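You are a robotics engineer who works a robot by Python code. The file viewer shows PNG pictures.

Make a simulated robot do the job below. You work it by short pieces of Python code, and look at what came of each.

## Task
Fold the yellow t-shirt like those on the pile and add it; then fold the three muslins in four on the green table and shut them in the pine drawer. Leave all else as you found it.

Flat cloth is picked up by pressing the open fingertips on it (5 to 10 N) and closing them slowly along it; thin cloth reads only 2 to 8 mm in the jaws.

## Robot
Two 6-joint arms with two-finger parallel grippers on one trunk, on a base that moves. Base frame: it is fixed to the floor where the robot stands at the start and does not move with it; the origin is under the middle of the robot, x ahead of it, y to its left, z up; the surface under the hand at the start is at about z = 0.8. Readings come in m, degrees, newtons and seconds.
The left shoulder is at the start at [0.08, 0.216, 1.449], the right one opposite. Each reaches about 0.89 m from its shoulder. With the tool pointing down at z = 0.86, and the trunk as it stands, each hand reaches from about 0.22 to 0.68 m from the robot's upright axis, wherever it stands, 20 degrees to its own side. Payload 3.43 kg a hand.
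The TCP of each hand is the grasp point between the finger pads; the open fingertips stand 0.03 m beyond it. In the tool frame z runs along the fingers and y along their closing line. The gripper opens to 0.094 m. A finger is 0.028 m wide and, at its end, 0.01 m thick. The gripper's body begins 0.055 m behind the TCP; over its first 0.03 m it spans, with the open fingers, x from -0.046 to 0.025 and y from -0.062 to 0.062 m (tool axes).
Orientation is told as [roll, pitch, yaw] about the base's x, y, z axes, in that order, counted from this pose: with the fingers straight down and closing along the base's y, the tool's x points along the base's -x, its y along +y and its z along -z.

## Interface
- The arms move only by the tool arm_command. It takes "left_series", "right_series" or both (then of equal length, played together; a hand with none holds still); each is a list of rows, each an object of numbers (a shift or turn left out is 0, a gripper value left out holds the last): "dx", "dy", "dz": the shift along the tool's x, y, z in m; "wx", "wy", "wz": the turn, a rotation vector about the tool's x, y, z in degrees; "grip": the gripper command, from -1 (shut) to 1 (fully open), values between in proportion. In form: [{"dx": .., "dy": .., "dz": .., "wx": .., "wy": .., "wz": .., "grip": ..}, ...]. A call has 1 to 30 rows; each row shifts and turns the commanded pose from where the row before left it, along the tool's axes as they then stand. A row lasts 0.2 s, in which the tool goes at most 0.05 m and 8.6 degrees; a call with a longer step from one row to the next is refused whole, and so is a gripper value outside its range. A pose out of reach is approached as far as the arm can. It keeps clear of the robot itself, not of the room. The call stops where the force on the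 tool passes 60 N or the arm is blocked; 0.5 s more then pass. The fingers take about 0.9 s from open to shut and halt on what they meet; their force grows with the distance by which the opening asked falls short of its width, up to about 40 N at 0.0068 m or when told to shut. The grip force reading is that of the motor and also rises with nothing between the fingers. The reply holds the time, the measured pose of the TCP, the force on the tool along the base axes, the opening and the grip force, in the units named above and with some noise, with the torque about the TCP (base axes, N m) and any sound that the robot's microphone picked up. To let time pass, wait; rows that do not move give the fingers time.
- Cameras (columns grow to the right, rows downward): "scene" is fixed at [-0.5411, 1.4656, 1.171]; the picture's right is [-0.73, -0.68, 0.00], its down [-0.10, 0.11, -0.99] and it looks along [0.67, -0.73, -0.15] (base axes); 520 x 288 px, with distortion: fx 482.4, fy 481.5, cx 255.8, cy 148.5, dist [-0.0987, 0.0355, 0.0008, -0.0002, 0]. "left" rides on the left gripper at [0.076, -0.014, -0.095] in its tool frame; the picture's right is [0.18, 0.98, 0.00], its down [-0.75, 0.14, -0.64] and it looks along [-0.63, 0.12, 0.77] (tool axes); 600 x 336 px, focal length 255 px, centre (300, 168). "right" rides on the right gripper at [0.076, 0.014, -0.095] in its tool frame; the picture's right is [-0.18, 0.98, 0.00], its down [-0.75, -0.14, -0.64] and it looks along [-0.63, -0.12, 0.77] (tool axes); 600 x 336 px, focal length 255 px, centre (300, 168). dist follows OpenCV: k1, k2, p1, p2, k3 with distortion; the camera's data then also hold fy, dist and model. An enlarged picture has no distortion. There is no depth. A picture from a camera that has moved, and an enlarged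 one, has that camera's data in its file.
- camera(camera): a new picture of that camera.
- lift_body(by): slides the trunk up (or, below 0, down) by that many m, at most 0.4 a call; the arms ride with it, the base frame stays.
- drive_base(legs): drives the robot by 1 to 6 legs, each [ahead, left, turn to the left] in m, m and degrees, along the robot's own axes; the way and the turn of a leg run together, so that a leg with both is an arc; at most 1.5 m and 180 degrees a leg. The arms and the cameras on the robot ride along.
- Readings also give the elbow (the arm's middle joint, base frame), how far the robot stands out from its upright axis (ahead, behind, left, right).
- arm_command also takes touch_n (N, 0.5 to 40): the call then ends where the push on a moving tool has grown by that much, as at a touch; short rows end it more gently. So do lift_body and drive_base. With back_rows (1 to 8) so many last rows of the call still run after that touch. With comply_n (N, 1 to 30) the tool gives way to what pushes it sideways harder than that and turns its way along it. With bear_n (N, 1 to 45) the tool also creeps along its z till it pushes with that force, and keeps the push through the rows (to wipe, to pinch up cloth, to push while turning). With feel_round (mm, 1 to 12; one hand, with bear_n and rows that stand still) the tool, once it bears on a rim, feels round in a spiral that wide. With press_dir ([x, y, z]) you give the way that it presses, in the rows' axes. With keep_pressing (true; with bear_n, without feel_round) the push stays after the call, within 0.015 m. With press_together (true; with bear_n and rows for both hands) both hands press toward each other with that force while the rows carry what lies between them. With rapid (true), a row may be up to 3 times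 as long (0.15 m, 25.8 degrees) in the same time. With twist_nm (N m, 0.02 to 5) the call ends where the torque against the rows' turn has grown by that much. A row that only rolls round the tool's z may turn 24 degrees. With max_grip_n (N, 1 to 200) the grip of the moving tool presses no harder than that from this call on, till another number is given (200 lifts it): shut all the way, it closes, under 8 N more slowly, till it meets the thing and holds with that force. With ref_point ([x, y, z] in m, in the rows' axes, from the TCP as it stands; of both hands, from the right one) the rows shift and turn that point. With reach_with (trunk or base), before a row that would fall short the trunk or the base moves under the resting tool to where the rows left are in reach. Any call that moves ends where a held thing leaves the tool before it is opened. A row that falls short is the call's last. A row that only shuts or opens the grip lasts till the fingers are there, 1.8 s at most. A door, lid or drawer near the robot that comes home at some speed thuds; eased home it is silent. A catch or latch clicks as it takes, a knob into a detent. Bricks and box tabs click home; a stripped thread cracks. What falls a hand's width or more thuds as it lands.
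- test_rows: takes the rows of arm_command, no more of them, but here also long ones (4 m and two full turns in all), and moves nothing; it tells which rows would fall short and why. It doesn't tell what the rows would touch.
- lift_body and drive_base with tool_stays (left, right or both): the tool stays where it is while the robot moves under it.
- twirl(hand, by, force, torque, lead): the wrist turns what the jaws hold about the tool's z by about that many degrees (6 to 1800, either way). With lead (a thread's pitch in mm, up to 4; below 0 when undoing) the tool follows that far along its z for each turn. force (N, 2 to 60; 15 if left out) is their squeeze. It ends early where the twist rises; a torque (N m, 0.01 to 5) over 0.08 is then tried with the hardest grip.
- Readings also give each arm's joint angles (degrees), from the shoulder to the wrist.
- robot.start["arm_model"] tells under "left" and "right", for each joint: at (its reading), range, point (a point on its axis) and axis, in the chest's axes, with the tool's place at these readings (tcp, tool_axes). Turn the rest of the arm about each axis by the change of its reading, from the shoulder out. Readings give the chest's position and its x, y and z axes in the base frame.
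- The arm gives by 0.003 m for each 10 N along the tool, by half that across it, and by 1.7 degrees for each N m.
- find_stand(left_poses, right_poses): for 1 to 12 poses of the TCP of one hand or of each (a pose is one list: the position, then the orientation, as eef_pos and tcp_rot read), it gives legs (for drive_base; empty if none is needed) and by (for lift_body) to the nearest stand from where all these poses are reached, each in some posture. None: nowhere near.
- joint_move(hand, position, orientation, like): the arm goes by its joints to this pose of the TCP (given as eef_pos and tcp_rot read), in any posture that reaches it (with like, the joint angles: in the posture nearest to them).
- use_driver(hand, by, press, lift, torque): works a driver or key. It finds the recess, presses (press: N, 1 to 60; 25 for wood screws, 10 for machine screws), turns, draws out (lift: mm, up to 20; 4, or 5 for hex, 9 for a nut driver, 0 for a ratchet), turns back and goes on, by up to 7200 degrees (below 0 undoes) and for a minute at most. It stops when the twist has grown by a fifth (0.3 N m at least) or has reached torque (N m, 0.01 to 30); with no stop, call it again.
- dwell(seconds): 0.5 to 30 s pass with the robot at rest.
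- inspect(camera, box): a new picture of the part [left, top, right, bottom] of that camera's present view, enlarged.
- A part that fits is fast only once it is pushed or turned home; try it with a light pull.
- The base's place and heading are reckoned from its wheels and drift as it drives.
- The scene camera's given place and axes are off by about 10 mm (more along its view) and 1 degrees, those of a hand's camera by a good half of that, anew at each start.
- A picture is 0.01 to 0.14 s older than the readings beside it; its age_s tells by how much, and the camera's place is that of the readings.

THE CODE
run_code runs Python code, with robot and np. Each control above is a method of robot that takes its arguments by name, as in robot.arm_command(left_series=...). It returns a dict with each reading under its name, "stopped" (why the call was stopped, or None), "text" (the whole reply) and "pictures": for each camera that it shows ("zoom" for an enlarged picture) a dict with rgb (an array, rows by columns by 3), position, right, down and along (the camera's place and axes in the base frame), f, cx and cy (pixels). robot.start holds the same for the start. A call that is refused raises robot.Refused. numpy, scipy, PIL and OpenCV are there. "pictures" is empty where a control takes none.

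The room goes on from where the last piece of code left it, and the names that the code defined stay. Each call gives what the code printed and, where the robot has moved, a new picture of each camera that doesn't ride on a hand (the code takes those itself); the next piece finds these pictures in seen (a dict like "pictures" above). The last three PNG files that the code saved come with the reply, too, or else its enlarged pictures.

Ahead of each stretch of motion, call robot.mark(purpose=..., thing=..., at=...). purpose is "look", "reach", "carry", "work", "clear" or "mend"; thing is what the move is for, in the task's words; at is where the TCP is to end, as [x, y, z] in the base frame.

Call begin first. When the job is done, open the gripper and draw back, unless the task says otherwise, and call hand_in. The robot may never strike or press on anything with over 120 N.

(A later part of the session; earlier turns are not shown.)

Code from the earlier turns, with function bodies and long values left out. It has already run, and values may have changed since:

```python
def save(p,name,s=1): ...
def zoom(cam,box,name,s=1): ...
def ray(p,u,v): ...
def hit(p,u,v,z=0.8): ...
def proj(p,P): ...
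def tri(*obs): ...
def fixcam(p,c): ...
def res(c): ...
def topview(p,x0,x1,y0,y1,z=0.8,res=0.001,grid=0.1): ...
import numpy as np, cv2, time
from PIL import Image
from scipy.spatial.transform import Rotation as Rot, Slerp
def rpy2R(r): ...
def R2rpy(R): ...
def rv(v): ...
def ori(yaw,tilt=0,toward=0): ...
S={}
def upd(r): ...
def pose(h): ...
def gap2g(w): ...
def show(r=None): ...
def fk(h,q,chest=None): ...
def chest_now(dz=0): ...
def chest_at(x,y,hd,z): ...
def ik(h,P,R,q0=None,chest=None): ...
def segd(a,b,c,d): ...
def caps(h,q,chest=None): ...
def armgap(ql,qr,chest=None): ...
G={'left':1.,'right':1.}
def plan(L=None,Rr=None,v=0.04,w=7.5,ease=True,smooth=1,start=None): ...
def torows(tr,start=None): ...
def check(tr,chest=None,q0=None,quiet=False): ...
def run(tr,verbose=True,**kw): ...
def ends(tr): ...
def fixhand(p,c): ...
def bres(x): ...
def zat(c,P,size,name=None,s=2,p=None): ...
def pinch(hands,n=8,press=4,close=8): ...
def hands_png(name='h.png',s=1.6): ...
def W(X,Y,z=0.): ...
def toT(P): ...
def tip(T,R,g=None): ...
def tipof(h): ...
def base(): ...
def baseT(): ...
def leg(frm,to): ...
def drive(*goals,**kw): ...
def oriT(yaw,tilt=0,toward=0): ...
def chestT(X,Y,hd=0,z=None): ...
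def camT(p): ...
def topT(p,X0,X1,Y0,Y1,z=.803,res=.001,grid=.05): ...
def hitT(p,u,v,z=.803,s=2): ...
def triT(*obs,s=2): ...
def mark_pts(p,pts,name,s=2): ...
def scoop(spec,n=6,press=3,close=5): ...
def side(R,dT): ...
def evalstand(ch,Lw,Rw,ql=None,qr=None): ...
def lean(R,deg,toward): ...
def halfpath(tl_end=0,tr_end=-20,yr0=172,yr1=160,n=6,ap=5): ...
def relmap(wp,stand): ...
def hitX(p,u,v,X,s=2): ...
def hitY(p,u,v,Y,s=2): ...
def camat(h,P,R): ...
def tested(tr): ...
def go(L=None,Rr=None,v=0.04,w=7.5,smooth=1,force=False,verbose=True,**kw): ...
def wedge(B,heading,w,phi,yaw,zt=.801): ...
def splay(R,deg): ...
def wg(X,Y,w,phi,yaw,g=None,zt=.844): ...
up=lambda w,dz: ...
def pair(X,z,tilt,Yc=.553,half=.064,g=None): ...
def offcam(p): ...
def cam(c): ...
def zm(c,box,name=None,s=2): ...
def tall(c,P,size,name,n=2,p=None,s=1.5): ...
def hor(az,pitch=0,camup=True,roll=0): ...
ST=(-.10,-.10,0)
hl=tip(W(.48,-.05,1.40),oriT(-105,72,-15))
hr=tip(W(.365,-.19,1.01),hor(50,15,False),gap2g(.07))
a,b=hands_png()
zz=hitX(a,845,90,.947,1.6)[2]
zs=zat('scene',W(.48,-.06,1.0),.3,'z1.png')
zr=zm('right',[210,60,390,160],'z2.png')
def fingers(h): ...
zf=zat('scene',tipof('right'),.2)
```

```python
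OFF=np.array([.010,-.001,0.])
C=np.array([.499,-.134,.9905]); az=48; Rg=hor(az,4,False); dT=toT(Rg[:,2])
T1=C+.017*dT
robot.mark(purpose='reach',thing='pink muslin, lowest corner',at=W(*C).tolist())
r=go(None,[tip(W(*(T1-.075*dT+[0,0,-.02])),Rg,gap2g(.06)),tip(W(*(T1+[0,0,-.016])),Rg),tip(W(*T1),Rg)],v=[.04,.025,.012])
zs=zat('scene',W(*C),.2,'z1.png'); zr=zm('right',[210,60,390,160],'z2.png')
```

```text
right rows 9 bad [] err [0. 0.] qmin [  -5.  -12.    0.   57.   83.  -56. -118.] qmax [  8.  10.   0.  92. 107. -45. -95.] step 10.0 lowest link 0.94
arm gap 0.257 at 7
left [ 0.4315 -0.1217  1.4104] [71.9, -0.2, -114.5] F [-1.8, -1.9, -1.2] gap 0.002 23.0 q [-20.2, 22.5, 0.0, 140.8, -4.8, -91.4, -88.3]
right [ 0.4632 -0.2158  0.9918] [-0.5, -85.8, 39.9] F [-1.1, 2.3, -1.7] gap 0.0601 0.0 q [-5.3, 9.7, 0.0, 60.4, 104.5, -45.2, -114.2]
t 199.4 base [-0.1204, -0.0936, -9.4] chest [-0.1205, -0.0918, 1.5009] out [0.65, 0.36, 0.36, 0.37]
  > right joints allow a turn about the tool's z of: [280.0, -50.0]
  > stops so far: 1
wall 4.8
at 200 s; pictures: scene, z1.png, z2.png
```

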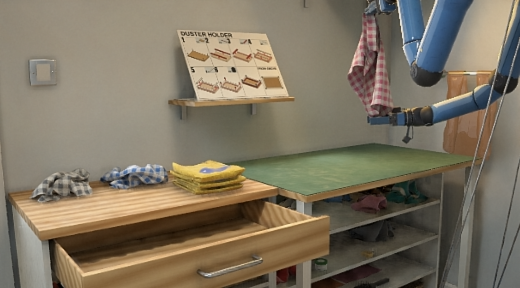

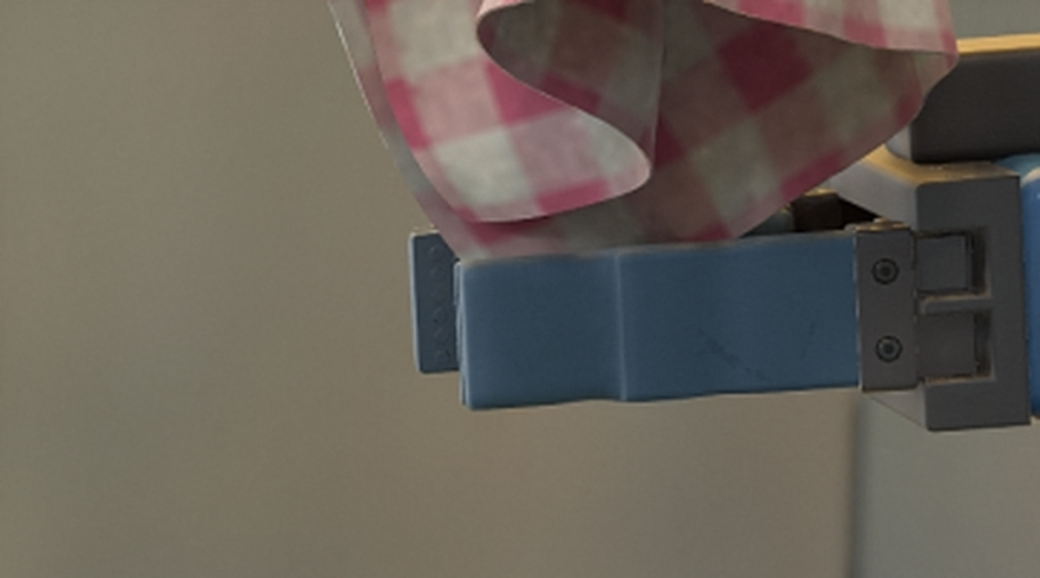

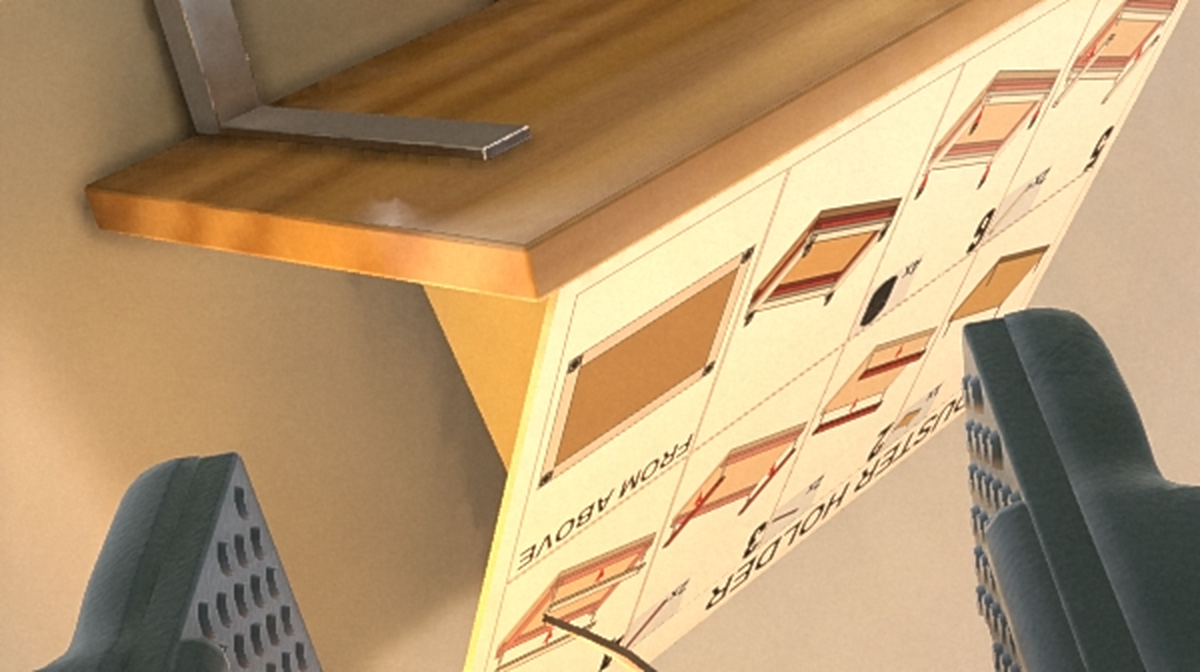

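```python
def shut(*hs):
    r=upd(robot.arm_command(**{h+'_series':[dict(grip=-1.)] for h in hs})); 
    for h in hs: G[h]=-1.
    show(r); return r
r=shut('right')
zs=zat('scene',W(*C),.2,'z1.png'); zr=zm('right',[210,90,390,190],'z2.png')
```

```text
left [ 0.4315 -0.1217  1.4104] [72.0, -0.2, -114.5] F [-1.7, -1.8, -1.1] gap 0.002 22.2 q [-20.2, 22.6, 0.0, 140.8, -4.8, -91.4, -88.3]
right [ 0.4634 -0.2157  0.9917] [0.1, -85.8, 39.3] F [-0.8, 2.6, -0.3] gap 0.0059 40.2 q [-5.3, 9.7, 0.0, 60.3, 104.6, -45.2, -114.2]
t 200.6 base [-0.1204, -0.0936, -9.4] chest [-0.1205, -0.0918, 1.5009] out [0.63, 0.36, 0.36, 0.37]
  > right joints allow a turn about the tool's z of: [280.0, -50.0]
  > stops so far: 1
at 202 s; pictures: scene, z1.png, z2.png
```

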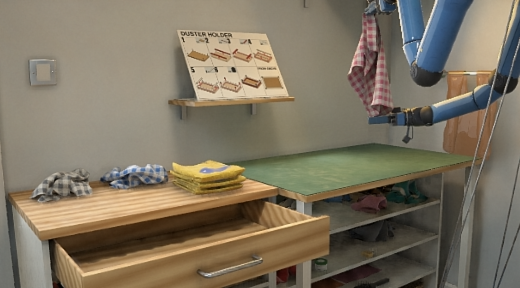

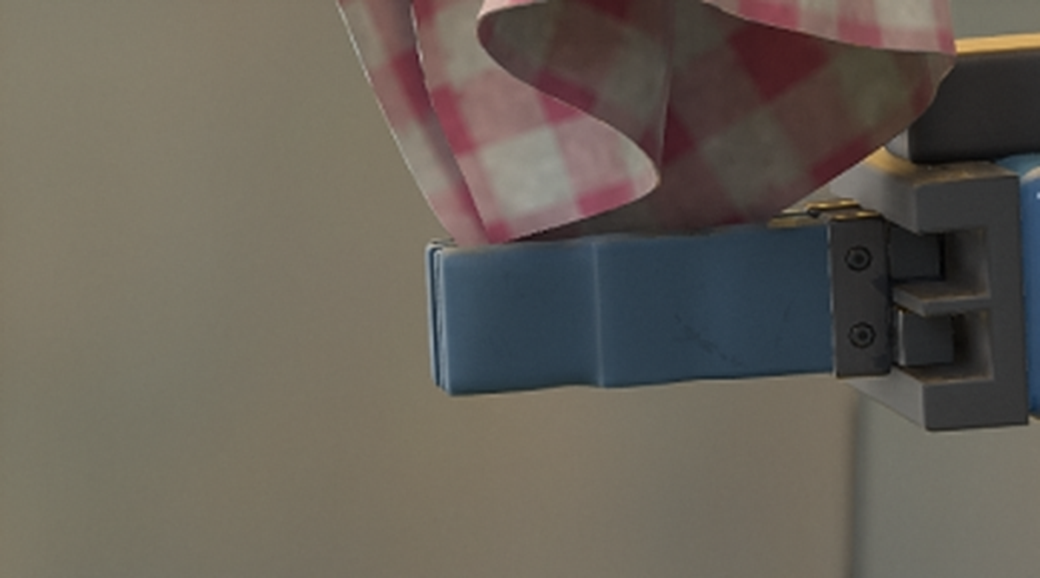

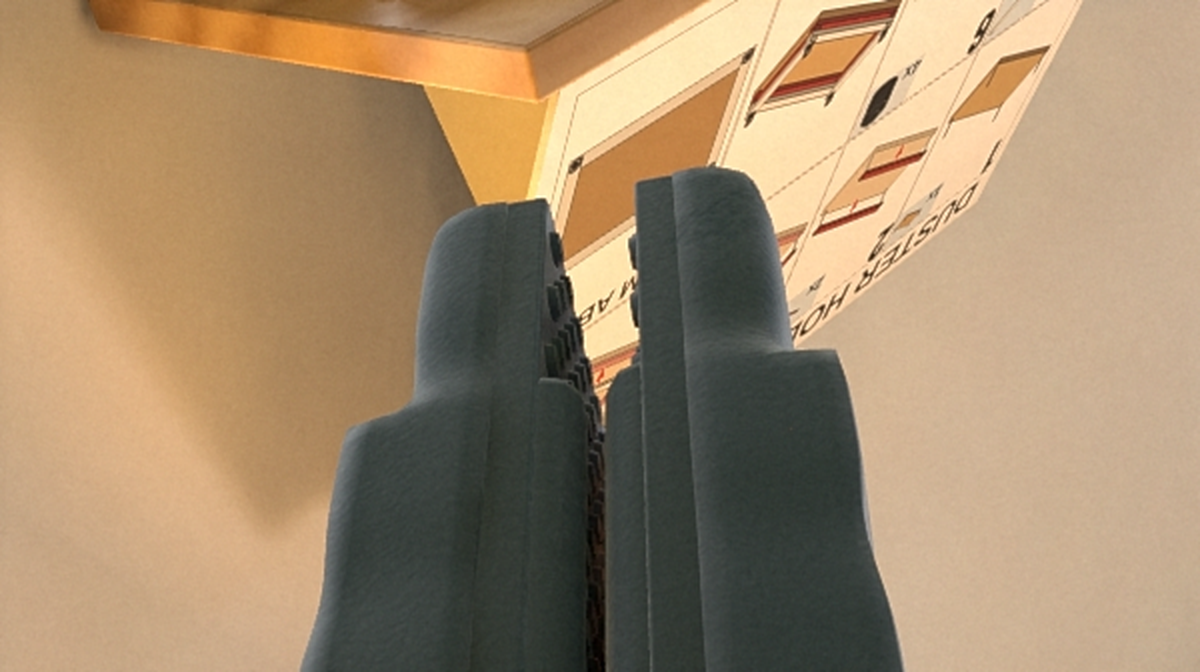

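```python
import inspect as _i
a,b=hands_png()
p=cam('scene'); save(p,'s.png',2)
print(tipof('left'),tipof('right'),baseT(),G)
z=zat('scene',tipof('right') if False else pose('right')[0],90,'z.png')
```

```text
[ 0.4574 -0.1336  1.4011] [ 0.4865 -0.1967  0.9895] [-0.1049 -0.1107 -0.7   ] {'left': -1.0, 'right': -1.0}
at 207 s; pictures: h.png, s.png, z.png
```

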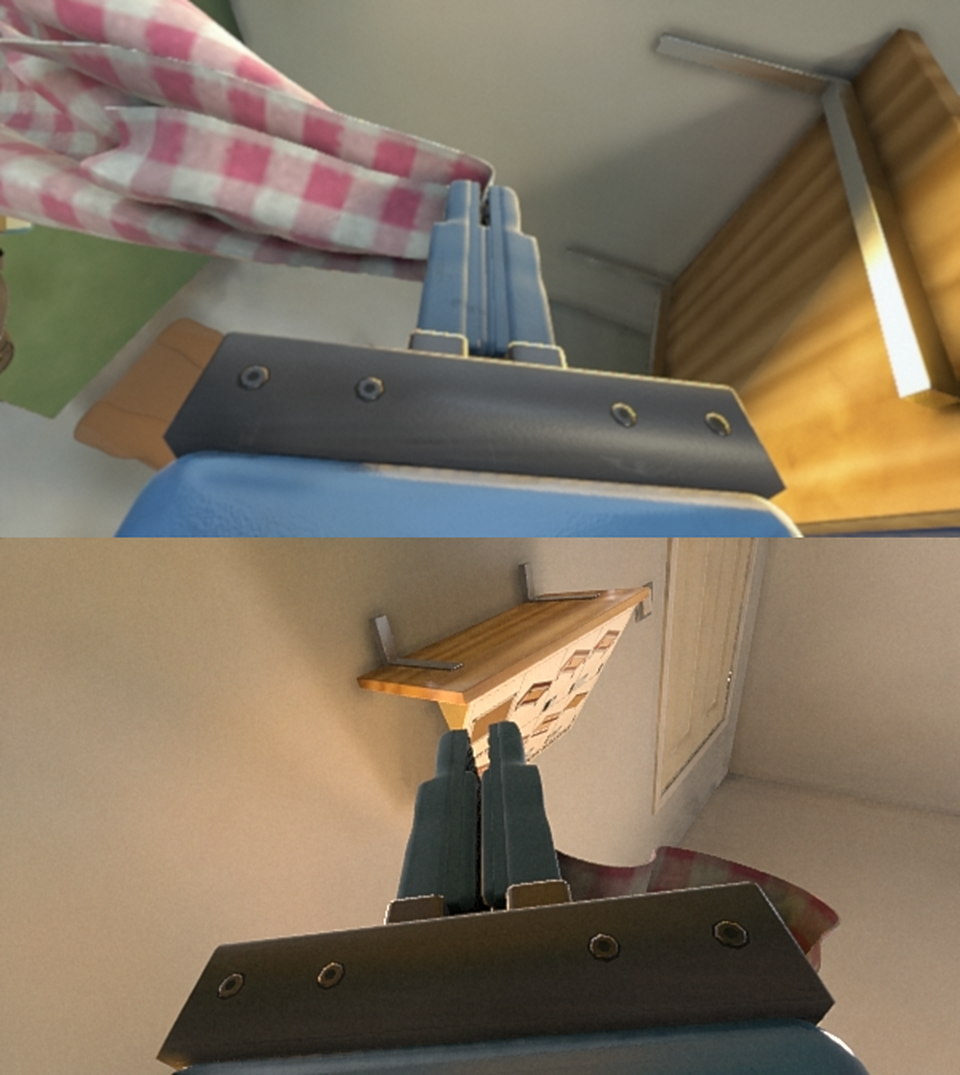

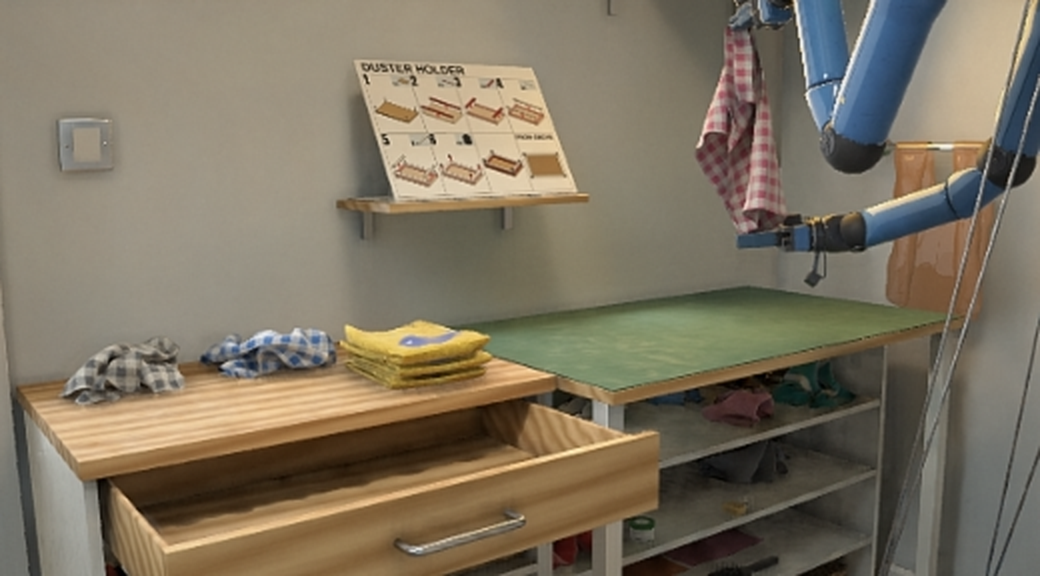

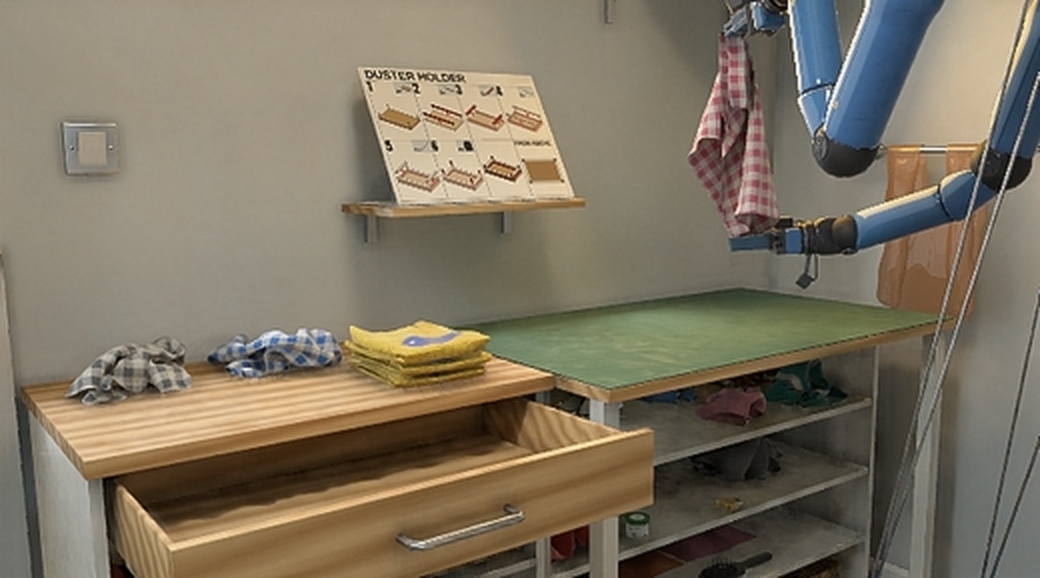

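```python
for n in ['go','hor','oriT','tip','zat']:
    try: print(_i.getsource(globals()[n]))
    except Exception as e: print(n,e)
z=zat('scene',tipof('right')+np.array([0,0,.03]),.22,'z.png')
z2=tall('scene',W(.48,-.1,1.2),.3,'t.png')
zr=zm('right',[230,100,400,260],'zr.png')
print({k:S[k] for k in S if 'gap' in k or 'force' in k})
```

```text
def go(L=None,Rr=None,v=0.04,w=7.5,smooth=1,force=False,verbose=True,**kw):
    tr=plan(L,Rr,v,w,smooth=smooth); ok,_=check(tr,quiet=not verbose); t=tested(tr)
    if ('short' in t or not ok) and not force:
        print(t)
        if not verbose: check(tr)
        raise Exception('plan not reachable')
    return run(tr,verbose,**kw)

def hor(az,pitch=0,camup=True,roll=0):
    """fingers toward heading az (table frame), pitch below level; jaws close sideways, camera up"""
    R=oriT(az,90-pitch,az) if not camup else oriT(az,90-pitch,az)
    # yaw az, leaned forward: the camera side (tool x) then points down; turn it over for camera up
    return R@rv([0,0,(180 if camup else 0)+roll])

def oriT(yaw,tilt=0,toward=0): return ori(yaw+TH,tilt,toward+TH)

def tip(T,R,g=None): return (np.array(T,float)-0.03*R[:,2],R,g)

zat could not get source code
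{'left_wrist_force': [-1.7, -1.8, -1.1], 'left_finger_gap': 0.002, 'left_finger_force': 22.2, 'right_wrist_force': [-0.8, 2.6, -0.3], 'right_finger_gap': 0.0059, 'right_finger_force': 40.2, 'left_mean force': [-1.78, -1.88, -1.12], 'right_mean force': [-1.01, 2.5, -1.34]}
at 213 s; pictures: z.png, t.png, zr.png
```

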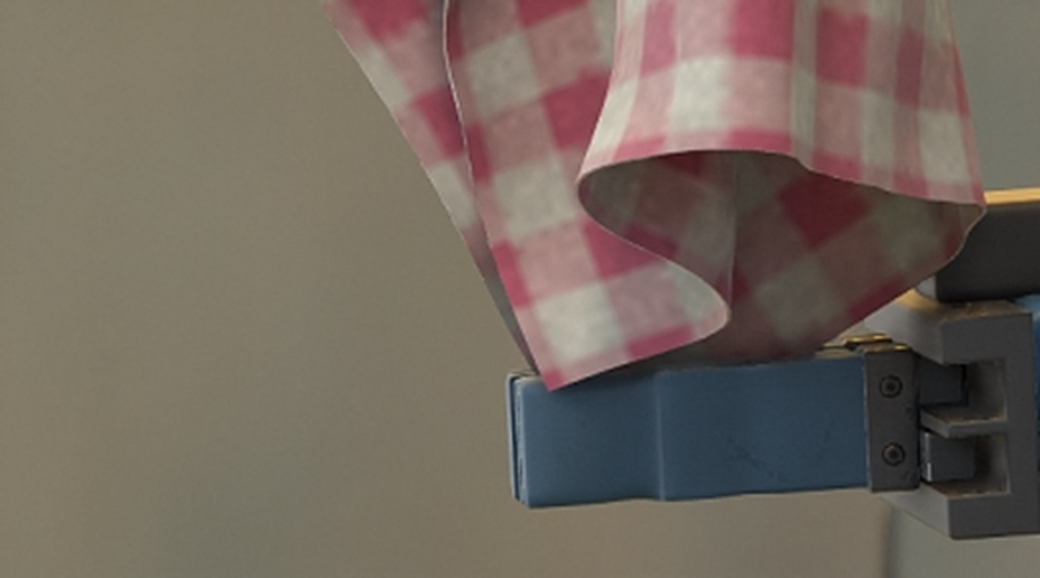

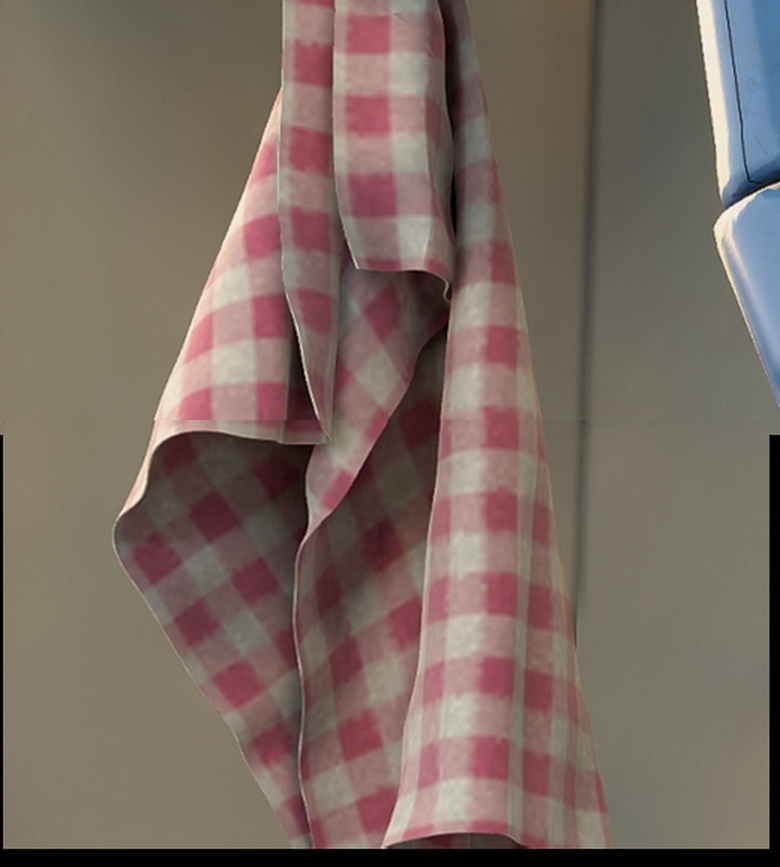

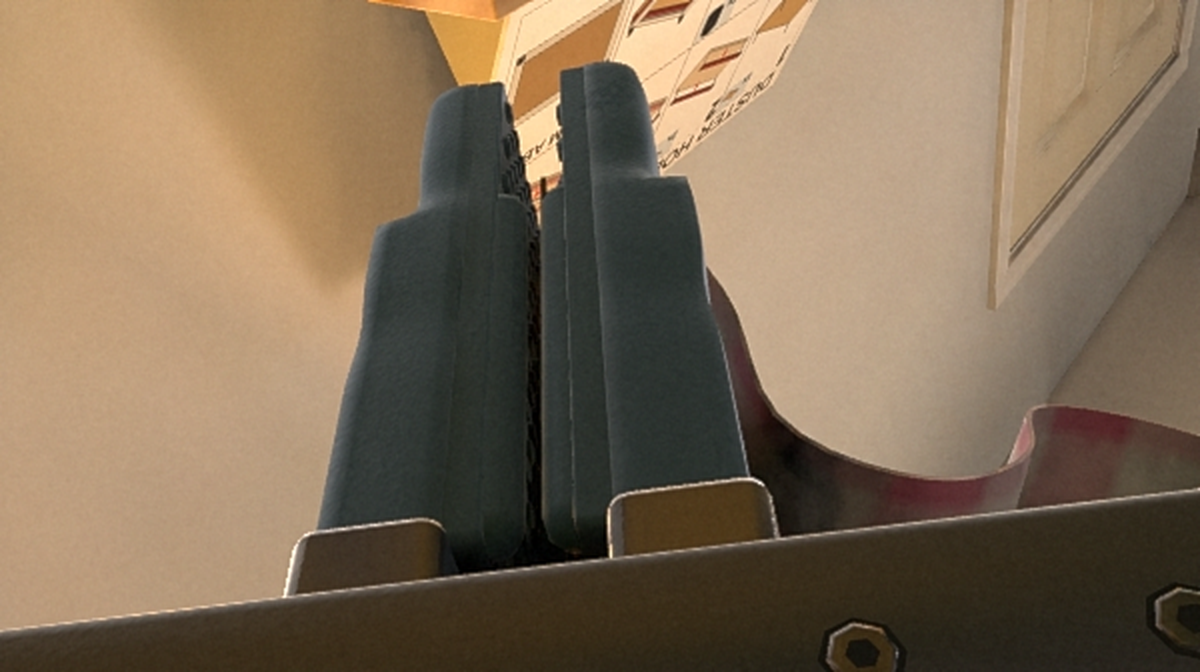

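```python
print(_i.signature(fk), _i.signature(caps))
print(caps('left',np.array(S['left_joint angles'],float),None))
Rhi=tip(W(.53,-.17,1.42),oriT(90,65,0))
def midR(A,B,f): 
    return Slerp([0,1],Rot.from_matrix([A,B]))(f).as_matrix()
Lrd=tip(W(.50,.08,1.0),hor(-75,15,False),.6)
RL=pose('left')[1]; RR=pose('right')[1]
Lw=[tip(W(.49,.04,1.33),midR(RL,Lrd[1],.25),-1),tip(W(.50,.08,1.22),midR(RL,Lrd[1],.5),.6),tip(W(.50,.09,1.1),midR(RL,Lrd[1],.78),.6),Lrd]
Rw=[tip(W(.53,-.18,1.10),midR(RR,Rhi[1],.25)),tip(W(.54,-.19,1.22),midR(RR,Rhi[1],.5)),tip(W(.535,-.18,1.33),midR(RR,Rhi[1],.78)),Rhi]
tr=plan(Lw,Rw,.035,7.5); ok,Q=check(tr); print(tested(tr))
def drawarm(p,qs,name,extra=(),ch=None):
    im=np.array(Image.fromarray(np.asarray(p['rgb']).astype(np.uint8)).resize((1040,576),Image.LANCZOS))
    for h,q in qs.items():
        for c in caps(h,q,ch):
            uv=proj(p,np.array([c[0],c[1]]))*2; d=np.linalg.norm(np.array(c[0])-p['position'])
            ov=im.copy(); cv2.line(ov,tuple(int(x) for x in uv[0]),tuple(int(x) for x in uv[1]),(255,0,0) if h=='left' else (0,255,0),max(1,int(4*c[2]*p['f']/d))); im=(im*.6+ov*.4).astype(np.uint8)
    for e in extra:
        u,v=proj(p,np.array([e]))[0]*2; cv2.circle(im,(int(u),int(v)),4,(0,0,255),-1)
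    Image.fromarray(im).save(name)
try:
    drawarm(p,{h:Q[h][-1] for h in Q},'d.png',[W(.53,-.17,z_) for z_ in (1.42,1.05,.89)]+[W(.43,-.17,1.05),W(.63,-.17,1.05),W(.53,-.07,1.05)])
except Exception as e: print('ERR',e)
```

```text
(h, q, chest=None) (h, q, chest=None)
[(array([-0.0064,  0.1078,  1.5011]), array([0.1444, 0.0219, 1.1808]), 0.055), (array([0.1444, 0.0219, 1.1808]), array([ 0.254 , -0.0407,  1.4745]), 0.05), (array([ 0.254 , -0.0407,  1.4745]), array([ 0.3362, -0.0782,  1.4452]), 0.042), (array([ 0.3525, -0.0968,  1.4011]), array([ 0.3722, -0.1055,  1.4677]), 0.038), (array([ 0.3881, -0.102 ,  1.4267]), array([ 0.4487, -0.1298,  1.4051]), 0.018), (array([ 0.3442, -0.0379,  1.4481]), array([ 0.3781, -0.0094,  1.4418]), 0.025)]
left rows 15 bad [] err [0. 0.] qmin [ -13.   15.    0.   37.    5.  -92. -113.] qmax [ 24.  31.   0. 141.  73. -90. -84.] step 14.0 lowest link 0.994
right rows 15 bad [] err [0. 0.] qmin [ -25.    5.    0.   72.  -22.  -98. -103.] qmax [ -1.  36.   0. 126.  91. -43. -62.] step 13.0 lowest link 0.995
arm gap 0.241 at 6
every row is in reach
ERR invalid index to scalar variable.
at 217 s; pictures: scene
```

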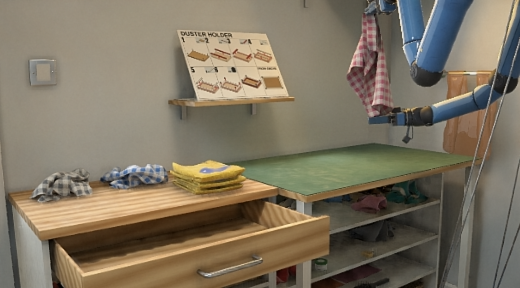

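```python
print(type(Q),{h:np.shape(Q[h]) for h in Q})
print(proj(p,np.array([W(.53,-.17,1.42)])), proj(p,np.array([W(.53,-.17,1.42),W(.5,0,1)])))
def drawarm(p,qs,name,extra=(),ch=None):
    im=np.array(Image.fromarray(np.asarray(p['rgb']).astype(np.uint8)).resize((1040,576),Image.LANCZOS))
    for h,q in qs.items():
        for c in caps(h,q,ch):
            uv=proj(p,np.array([c[0],c[1]]))*2; d=np.linalg.norm(np.array(c[0])-p['position'])
            ov=im.copy(); cv2.line(ov,tuple(int(x) for x in uv[0]),tuple(int(x) for x in uv[1]),(255,0,0) if h=='left' else (0,255,0),max(1,int(4*c[2]*p['f']/d))); im=(im*.6+ov*.4).astype(np.uint8)
    if len(extra):
        for u,v in np.reshape(proj(p,np.array(extra)),(-1,2))*2: cv2.circle(im,(int(u),int(v)),4,(0,0,255),-1)
    Image.fromarray(im).save(name)
qq={h:np.array(Q[h])[-1] for h in Q}; print(qq)
drawarm(p,qq,'d.png',[W(.53,-.17,z_) for z_ in (1.42,1.05,.89)]+[W(.43,-.17,1.05),W(.63,-.17,1.05),W(.53,-.07,1.05)])
```

```text
<class 'dict'> {'left': (7,), 'right': (7,)}
[[374.8928  10.491 ]] [[374.8928  10.491 ]
 [349.9583 119.4686]]
{'left': np.float64(-112.60181383926637), 'right': np.float64(-82.45318037625785)}
Traceback (most recent call last):
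  File "code86", line 13, in <module>
    drawarm(p,qq,'d.png',[W(.53,-.17,z_) for z_ in (1.42,1.05,.89)]+[W(.43,-.17,1.05),W(.63,-.17,1.05),W(.53,-.07,1.05)])
    ~~~~~~~^^^^^^^^^^^^^^^^^^^^^^^^^^^^^^^^^^^^^^^^^^^^^^^^^^^^^^^^^^^^^^^^^^^^^^^^^^^^^^^^^^^^^^^^^^^^^^^^^^^^^^^^^^^^^^
  File "code86", line 6, in drawarm
    for c in caps(h,q,ch):
             ~~~~^^^^^^^^
IndexError: invalid index to scalar variable.
at 217 s; pictures: none, as the robot has not moved
```

```python
drawarm(p,Q,'d.png',[W(.53,-.17,z_) for z_ in (1.42,1.05,.89)]+[W(.43,-.17,1.05),W(.63,-.17,1.05),W(.53,-.07,1.05)]); print(Q)
```

```text
{'left': array([  23.4341,   31.4104,    0.    ,   37.2217,   73.2609,  -91.4632,
       -112.6018]), 'right': array([-25.035 ,  36.0358,   0.    , 125.4872, -22.0783, -97.9895,
       -82.4532])}
at 217 s; pictures: d.png
```

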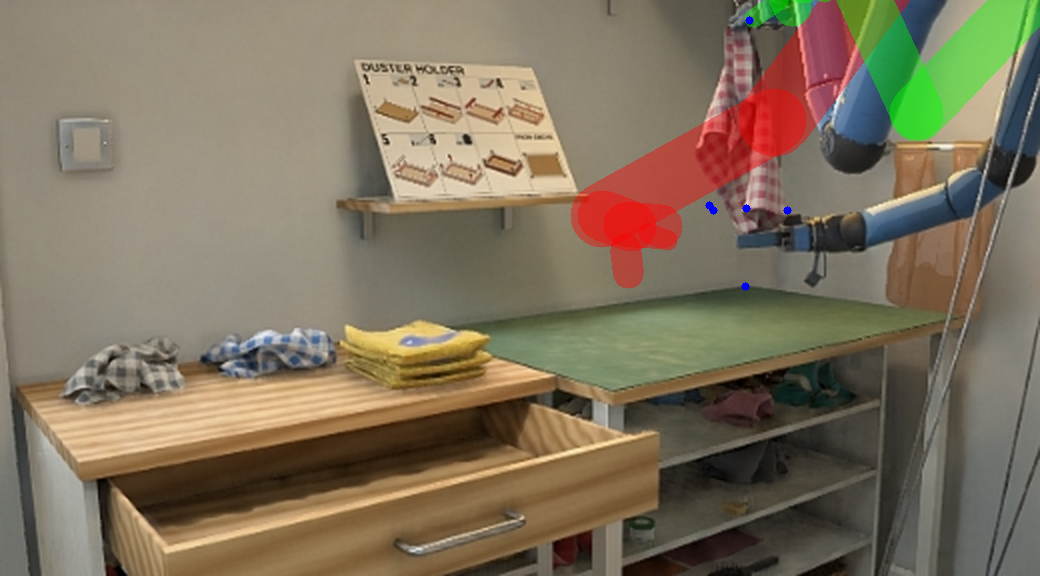

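```python
robot.mark(purpose='work',thing='pink muslin',at=[float(x) for x in Rhi[0]])
r=go(Lw,Rw,v=.035,w=7.5)
print(r['stopped'])
a,b=hands_png()
z=tall('scene',W(.53,-.17,1.05),.34,'t.png')
```

```text
left rows 15 bad [] err [0. 0.] qmin [ -13.   15.    0.   37.    5.  -92. -113.] qmax [ 24.  31.   0. 141.  73. -90. -84.] step 14.0 lowest link 0.994
right rows 15 bad [] err [0. 0.] qmin [ -25.    5.    0.   72.  -22.  -98. -103.] qmax [ -1.  36.   0. 126.  91. -43. -62.] step 13.0 lowest link 0.995
arm gap 0.241 at 6
left [0.5031 0.0322 1.0079] [-0.3, -75.2, -83.3] F [-0.3, -4.5, 2.0] gap 0.0757 0.0 q [23.5, 31.3, 0.0, 37.2, 73.5, -91.5, -112.5]
right [ 0.469  -0.2456  1.4332] [-65.0, -0.2, 81.3] F [0.5, 0.9, -3.2] gap 0.0059 39.7 q [-24.9, 35.9, 0.0, 126.1, -21.8, -98.4, -82.5]
t 221.2 base [-0.1204, -0.0936, -9.4] chest [-0.1206, -0.0918, 1.5009] out [0.65, 0.36, 0.47, 0.37]
  > left joints allow a turn about the tool's z of: [60.0, -280.0]
  > right joints allow a turn about the tool's z of: [250.0, -90.0]
  > stops so far: 1
wall 25.5
None
at 223 s; pictures: scene, h.png, t.png
```

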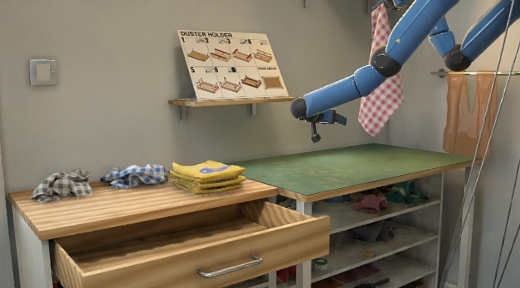

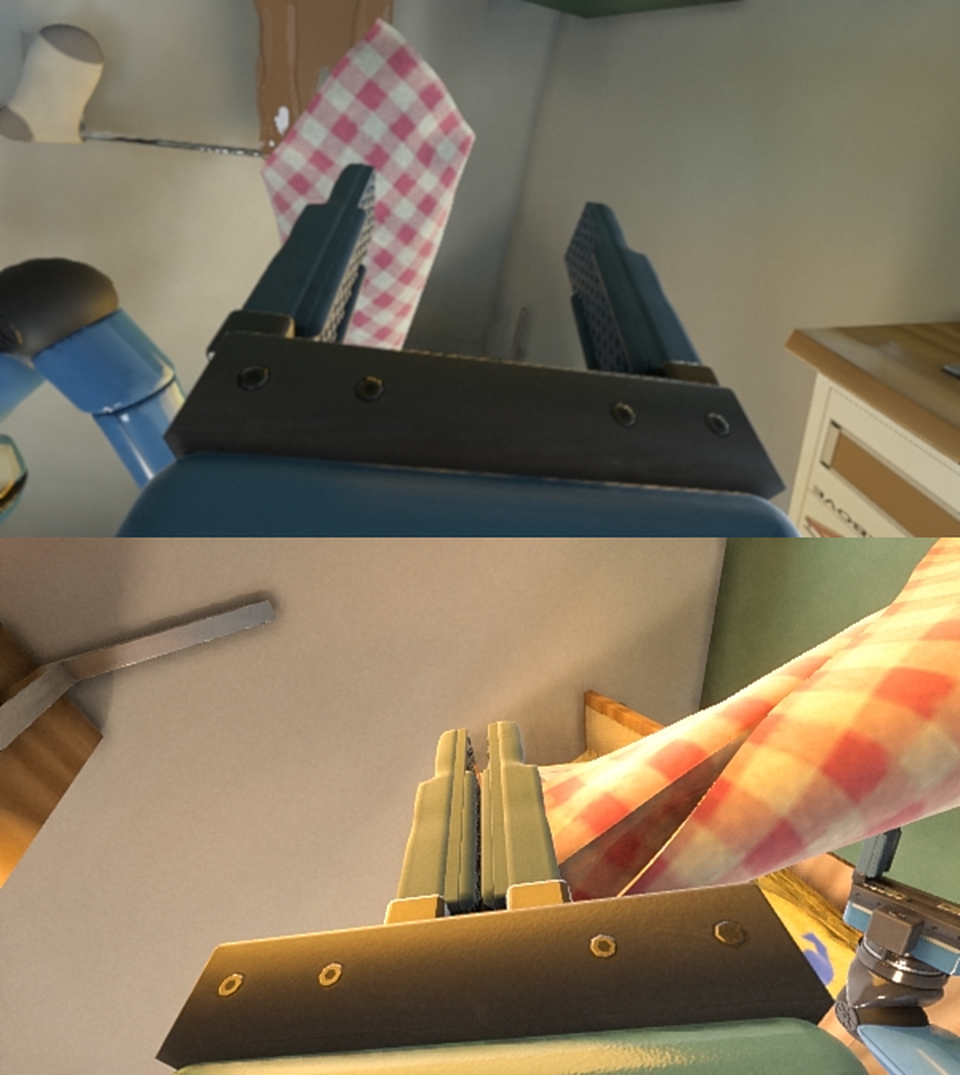

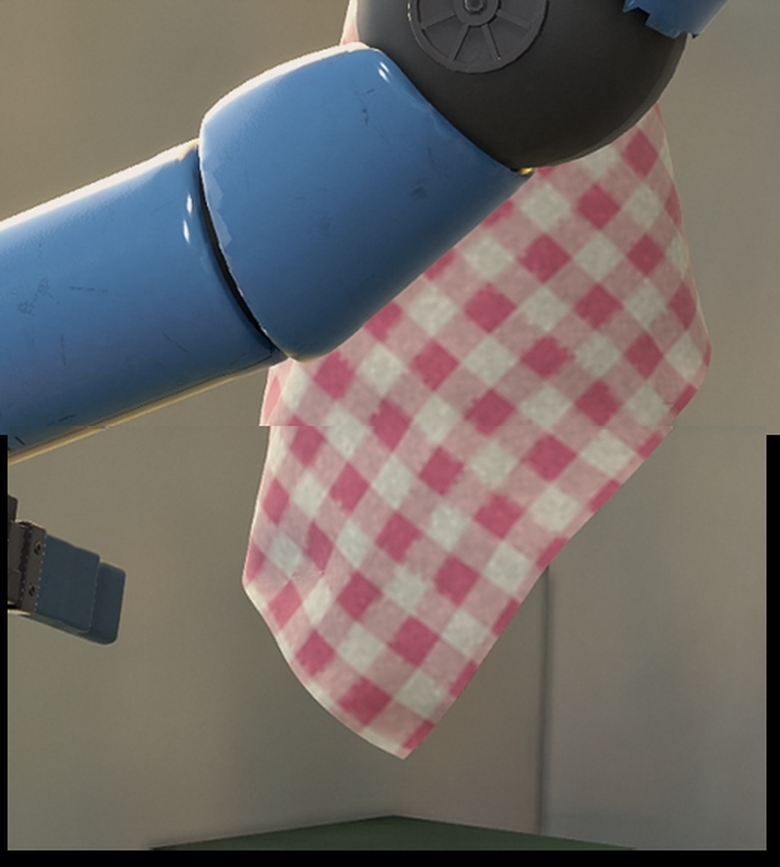

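```python
a=cam('left'); b=cam('right'); save(b,'b.png',2)
zl=zm('left',[110,0,350,230],'zl.png',s=2)
z=tall('scene',W(.53,-.17,1.17),.5,'t.png')
```

```text
at 227 s; pictures: b.png, zl.png, t.png
```

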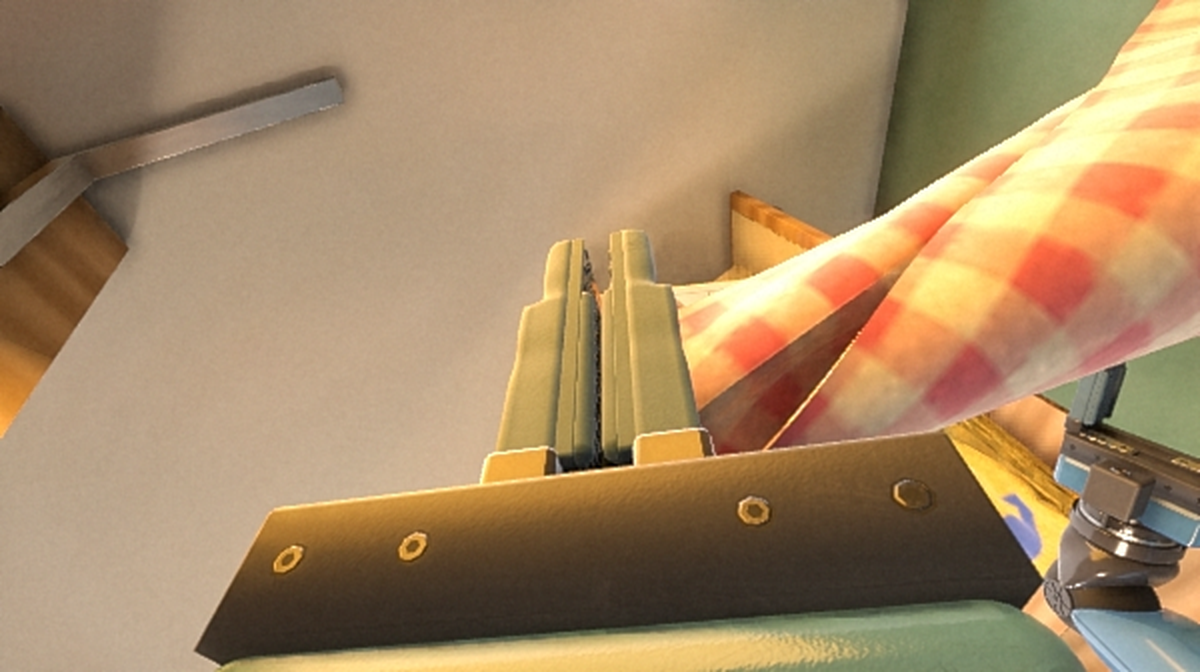

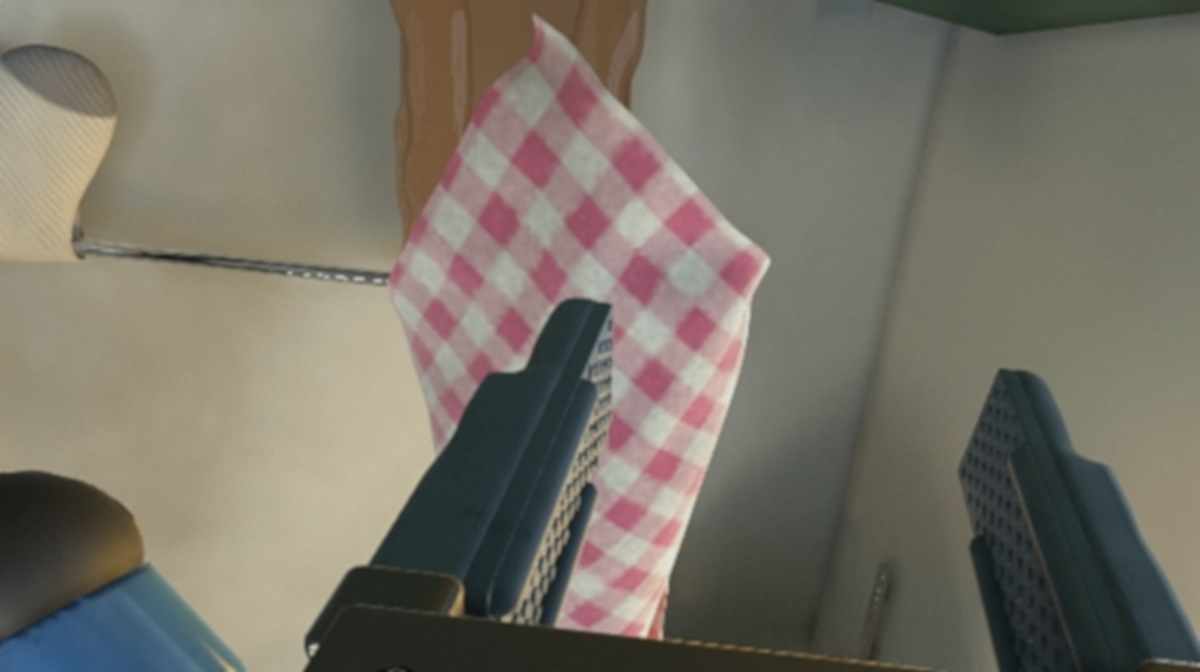

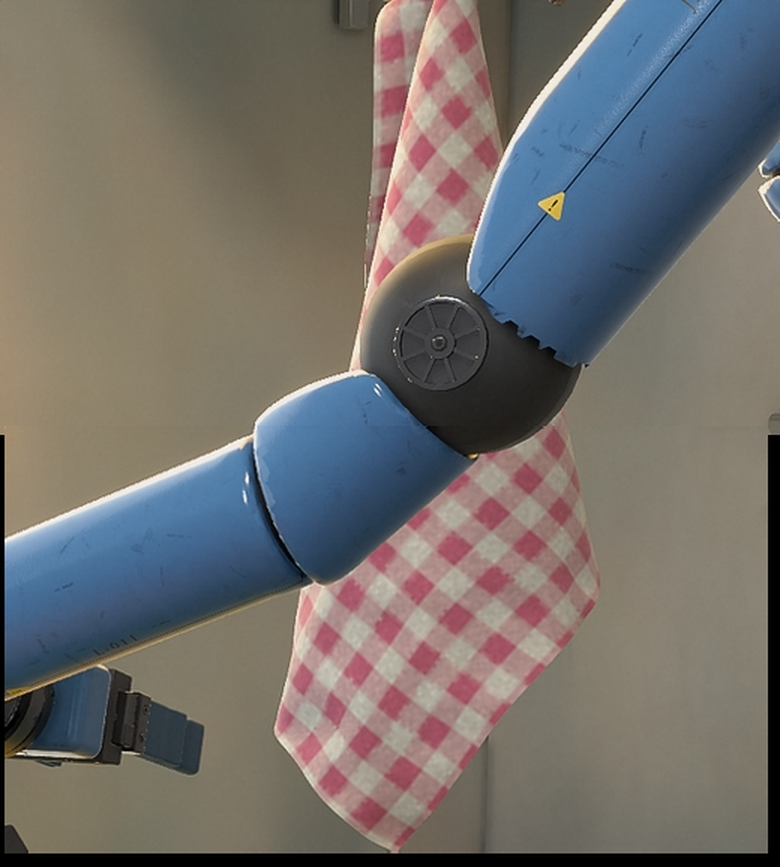

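```python
print([ (j['range']) for j in robot.start['arm_model']['right']['joints']] if 'joints' in robot.start['arm_model']['right'] else robot.start['arm_model']['right'].keys())
for X,Y in [(.50,-.15),(.46,-.12),(.5,-.08)]:
  for hd in (75,90,105,120):
    out=[]
    for tl in (45,65,80):
        q=np.array(S['right_joint angles'],float)
        for f in (.3,.6,1):
            w_=tip(W(X,Y,1.42),oriT(90+hd*f,65+(tl-65)*f,hd*f)); q,e1,e2=ik('right',w_[0],w_[1],q)
        out.append((tl,round(max(e1,e2),1),q[[3,4,5,6]].round().tolist()))
    print(X,Y,hd,out)
# the edge seen from the right camera
for uv in [(765,450),(830,365),(890,280),(1020,160),(1100,85),(1160,0),(1200,320)]:
    o,d=ray(b,uv[0]/2,uv[1]/2); print(uv,toT(o).round(3),(toT(d)/np.linalg.norm(d)).round(2))
print(triT((zl,533,14),(z,397*2/1.5,850*2/1.5)),triT((zl,768,262),(z,275*2/1.5,735*2/1.5)),triT((zl,390,280),(z,600*2/1.5,590*2/1.5)))
```

```text
dict_keys(['at', 'range', 'point', 'axis', 'slides', 'tcp', 'tool_axes'])
0.5 -0.15 75 [(45, np.float64(9.1), [103.0, 56.0, -114.0, -121.0]), (65, np.float64(0.0), [105.0, 67.0, -106.0, -122.0]), (80, np.float64(0.0), [105.0, 77.0, -92.0, -127.0])]
0.5 -0.15 90 [(45, np.float64(12.2), [95.0, 64.0, -114.0, -132.0]), (65, np.float64(0.0), [91.0, 77.0, -112.0, -133.0]), (80, np.float64(0.0), [90.0, 87.0, -101.0, -137.0])]
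0.5 -0.15 105 [(45, np.float64(17.8), [86.0, 70.0, -114.0, -143.0]), (65, np.float64(5.3), [79.0, 83.0, -114.0, -143.0]), (80, np.float64(0.0), [73.0, 93.0, -112.0, -146.0])]
0.5 -0.15 120 [(45, np.float64(24.7), [79.0, 73.0, -114.0, -155.0]), (65, np.float64(15.4), [70.0, 87.0, -114.0, -152.0]), (80, np.float64(9.1), [63.0, 97.0, -114.0, -153.0])]
0.46 -0.12 75 [(45, np.float64(10.2), [112.0, 57.0, -114.0, -115.0]), (65, np.float64(0.0), [114.0, 66.0, -106.0, -116.0]), (80, np.float64(0.0), [115.0, 74.0, -92.0, -122.0])]
0.46 -0.12 90 [(45, np.float64(13.2), [104.0, 66.0, -114.0, -125.0]), (65, np.float64(0.0), [101.0, 76.0, -111.0, -126.0]), (80, np.float64(0.0), [101.0, 86.0, -100.0, -131.0])]
0.46 -0.12 105 [(45, np.float64(18.1), [96.0, 72.0, -114.0, -136.0]), (65, np.float64(4.0), [89.0, 84.0, -114.0, -136.0]), (80, np.float64(0.0), [86.0, 94.0, -109.0, -139.0])]
0.46 -0.12 120 [(45, np.float64(24.6), [89.0, 77.0, -114.0, -146.0]), (65, np.float64(13.3), [81.0, 89.0, -114.0, -144.0]), (80, np.float64(5.8), [73.0, 99.0, -114.0, -146.0])]
0.5 -0.08 75 [(45, np.float64(6.3), [100.0, 49.0, -114.0, -119.0]), (65, np.float64(0.0), [105.0, 61.0, -102.0, -120.0]), (80, np.float64(0.0), [106.0, 70.0, -87.0, -126.0])]
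0.5 -0.08 90 [(45, np.float64(9.1), [91.0, 58.0, -114.0, -130.0]), (65, np.float64(0.0), [91.0, 71.0, -107.0, -131.0]), (80, np.float64(0.0), [91.0, 82.0, -96.0, -136.0])]
0.5 -0.08 105 [(45, np.float64(14.3), [81.0, 64.0, -114.0, -143.0]), (65, np.float64(0.0), [75.0, 77.0, -114.0, -143.0]), (80, np.float64(0.0), [73.0, 89.0, -106.0, -146.0])]
0.5 -0.08 120 [(45, np.float64(22.4), [72.0, 68.0, -114.0, -155.0]), (65, np.float64(9.4), [64.0, 82.0, -114.0, -154.0]), (80, np.float64(3.4), [55.0, 92.0, -114.0, -156.0])]
(765, 450) [ 0.409 -0.253  1.46 ] [ 0.46  0.8  -0.38]
(830, 365) [ 0.409 -0.253  1.46 ] [ 0.48  0.69 -0.54]
(890, 280) [ 0.409 -0.253  1.46 ] [ 0.49  0.57 -0.66]
(1020, 160) [ 0.409 -0.253  1.46 ] [ 0.44  0.39 -0.81]
(1100, 85) [ 0.409 -0.253  1.46 ] [ 0.4   0.3  -0.86]
(1160, 0) [ 0.409 -0.253  1.46 ] [ 0.39  0.21 -0.9 ]
(1200, 320) [ 0.409 -0.253  1.46 ] [ 0.18  0.54 -0.82]
(array([ 0.4456, -0.0867,  0.9312]), array([0.0002, 0.0002])) (array([ 0.5343, -0.079 ,  0.995 ]), array([0.0029, 0.0029])) (array([ 0.3872, -0.1965,  1.0634]), array([0.0157, 0.0157]))
at 227 s; pictures: none, as the robot has not moved
```

```python
Rw=[tip(W(.51+.02*(1-f)+.012*np.sin(np.pi*f),-.17+.05*f,1.42),oriT(90+90*f,65+5*f,90*f)) for f in (.25,.5,.75,1)]
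robot.mark(purpose='work',thing='pink muslin',at=[float(x) for x in Rw[-1][0]])
r=go(None,Rw,v=.03,w=7)
time.sleep(1.5)
a,b=hands_png()
z=tall('scene',W(.50,-.13,1.05),.34,'t.png')
```

```text
right rows 14 bad [] err [0. 0.] qmin [ -22.   35.    0.   89.  -13. -106. -134.] qmax [  1.  49.   0. 127.  77. -94. -86.] step 9.0 lowest link 1.17
arm gap 0.3 at 0
left [0.5031 0.0322 1.0078] [-0.4, -75.1, -83.2] F [-0.9, -4.2, 2.0] gap 0.0757 0.0 q [23.5, 31.3, 0.0, 37.5, 73.4, -91.5, -112.4]
right [ 0.4825 -0.2234  1.4299] [-70.3, 0.1, 171.3] F [-0.6, 1.7, -0.6] gap 0.0059 39.8 q [0.8, 48.8, 0.0, 88.7, 77.5, -105.5, -134.6]
t 230.7 base [-0.1204, -0.0936, -9.4] chest [-0.1205, -0.0918, 1.5009] out [0.72, 0.36, 0.47, 0.37]
  > right joints allow a turn about the tool's z of: [300.0, -30.0]
  > stops so far: 1
wall 20.4
at 234 s; pictures: scene, h.png, t.png
```

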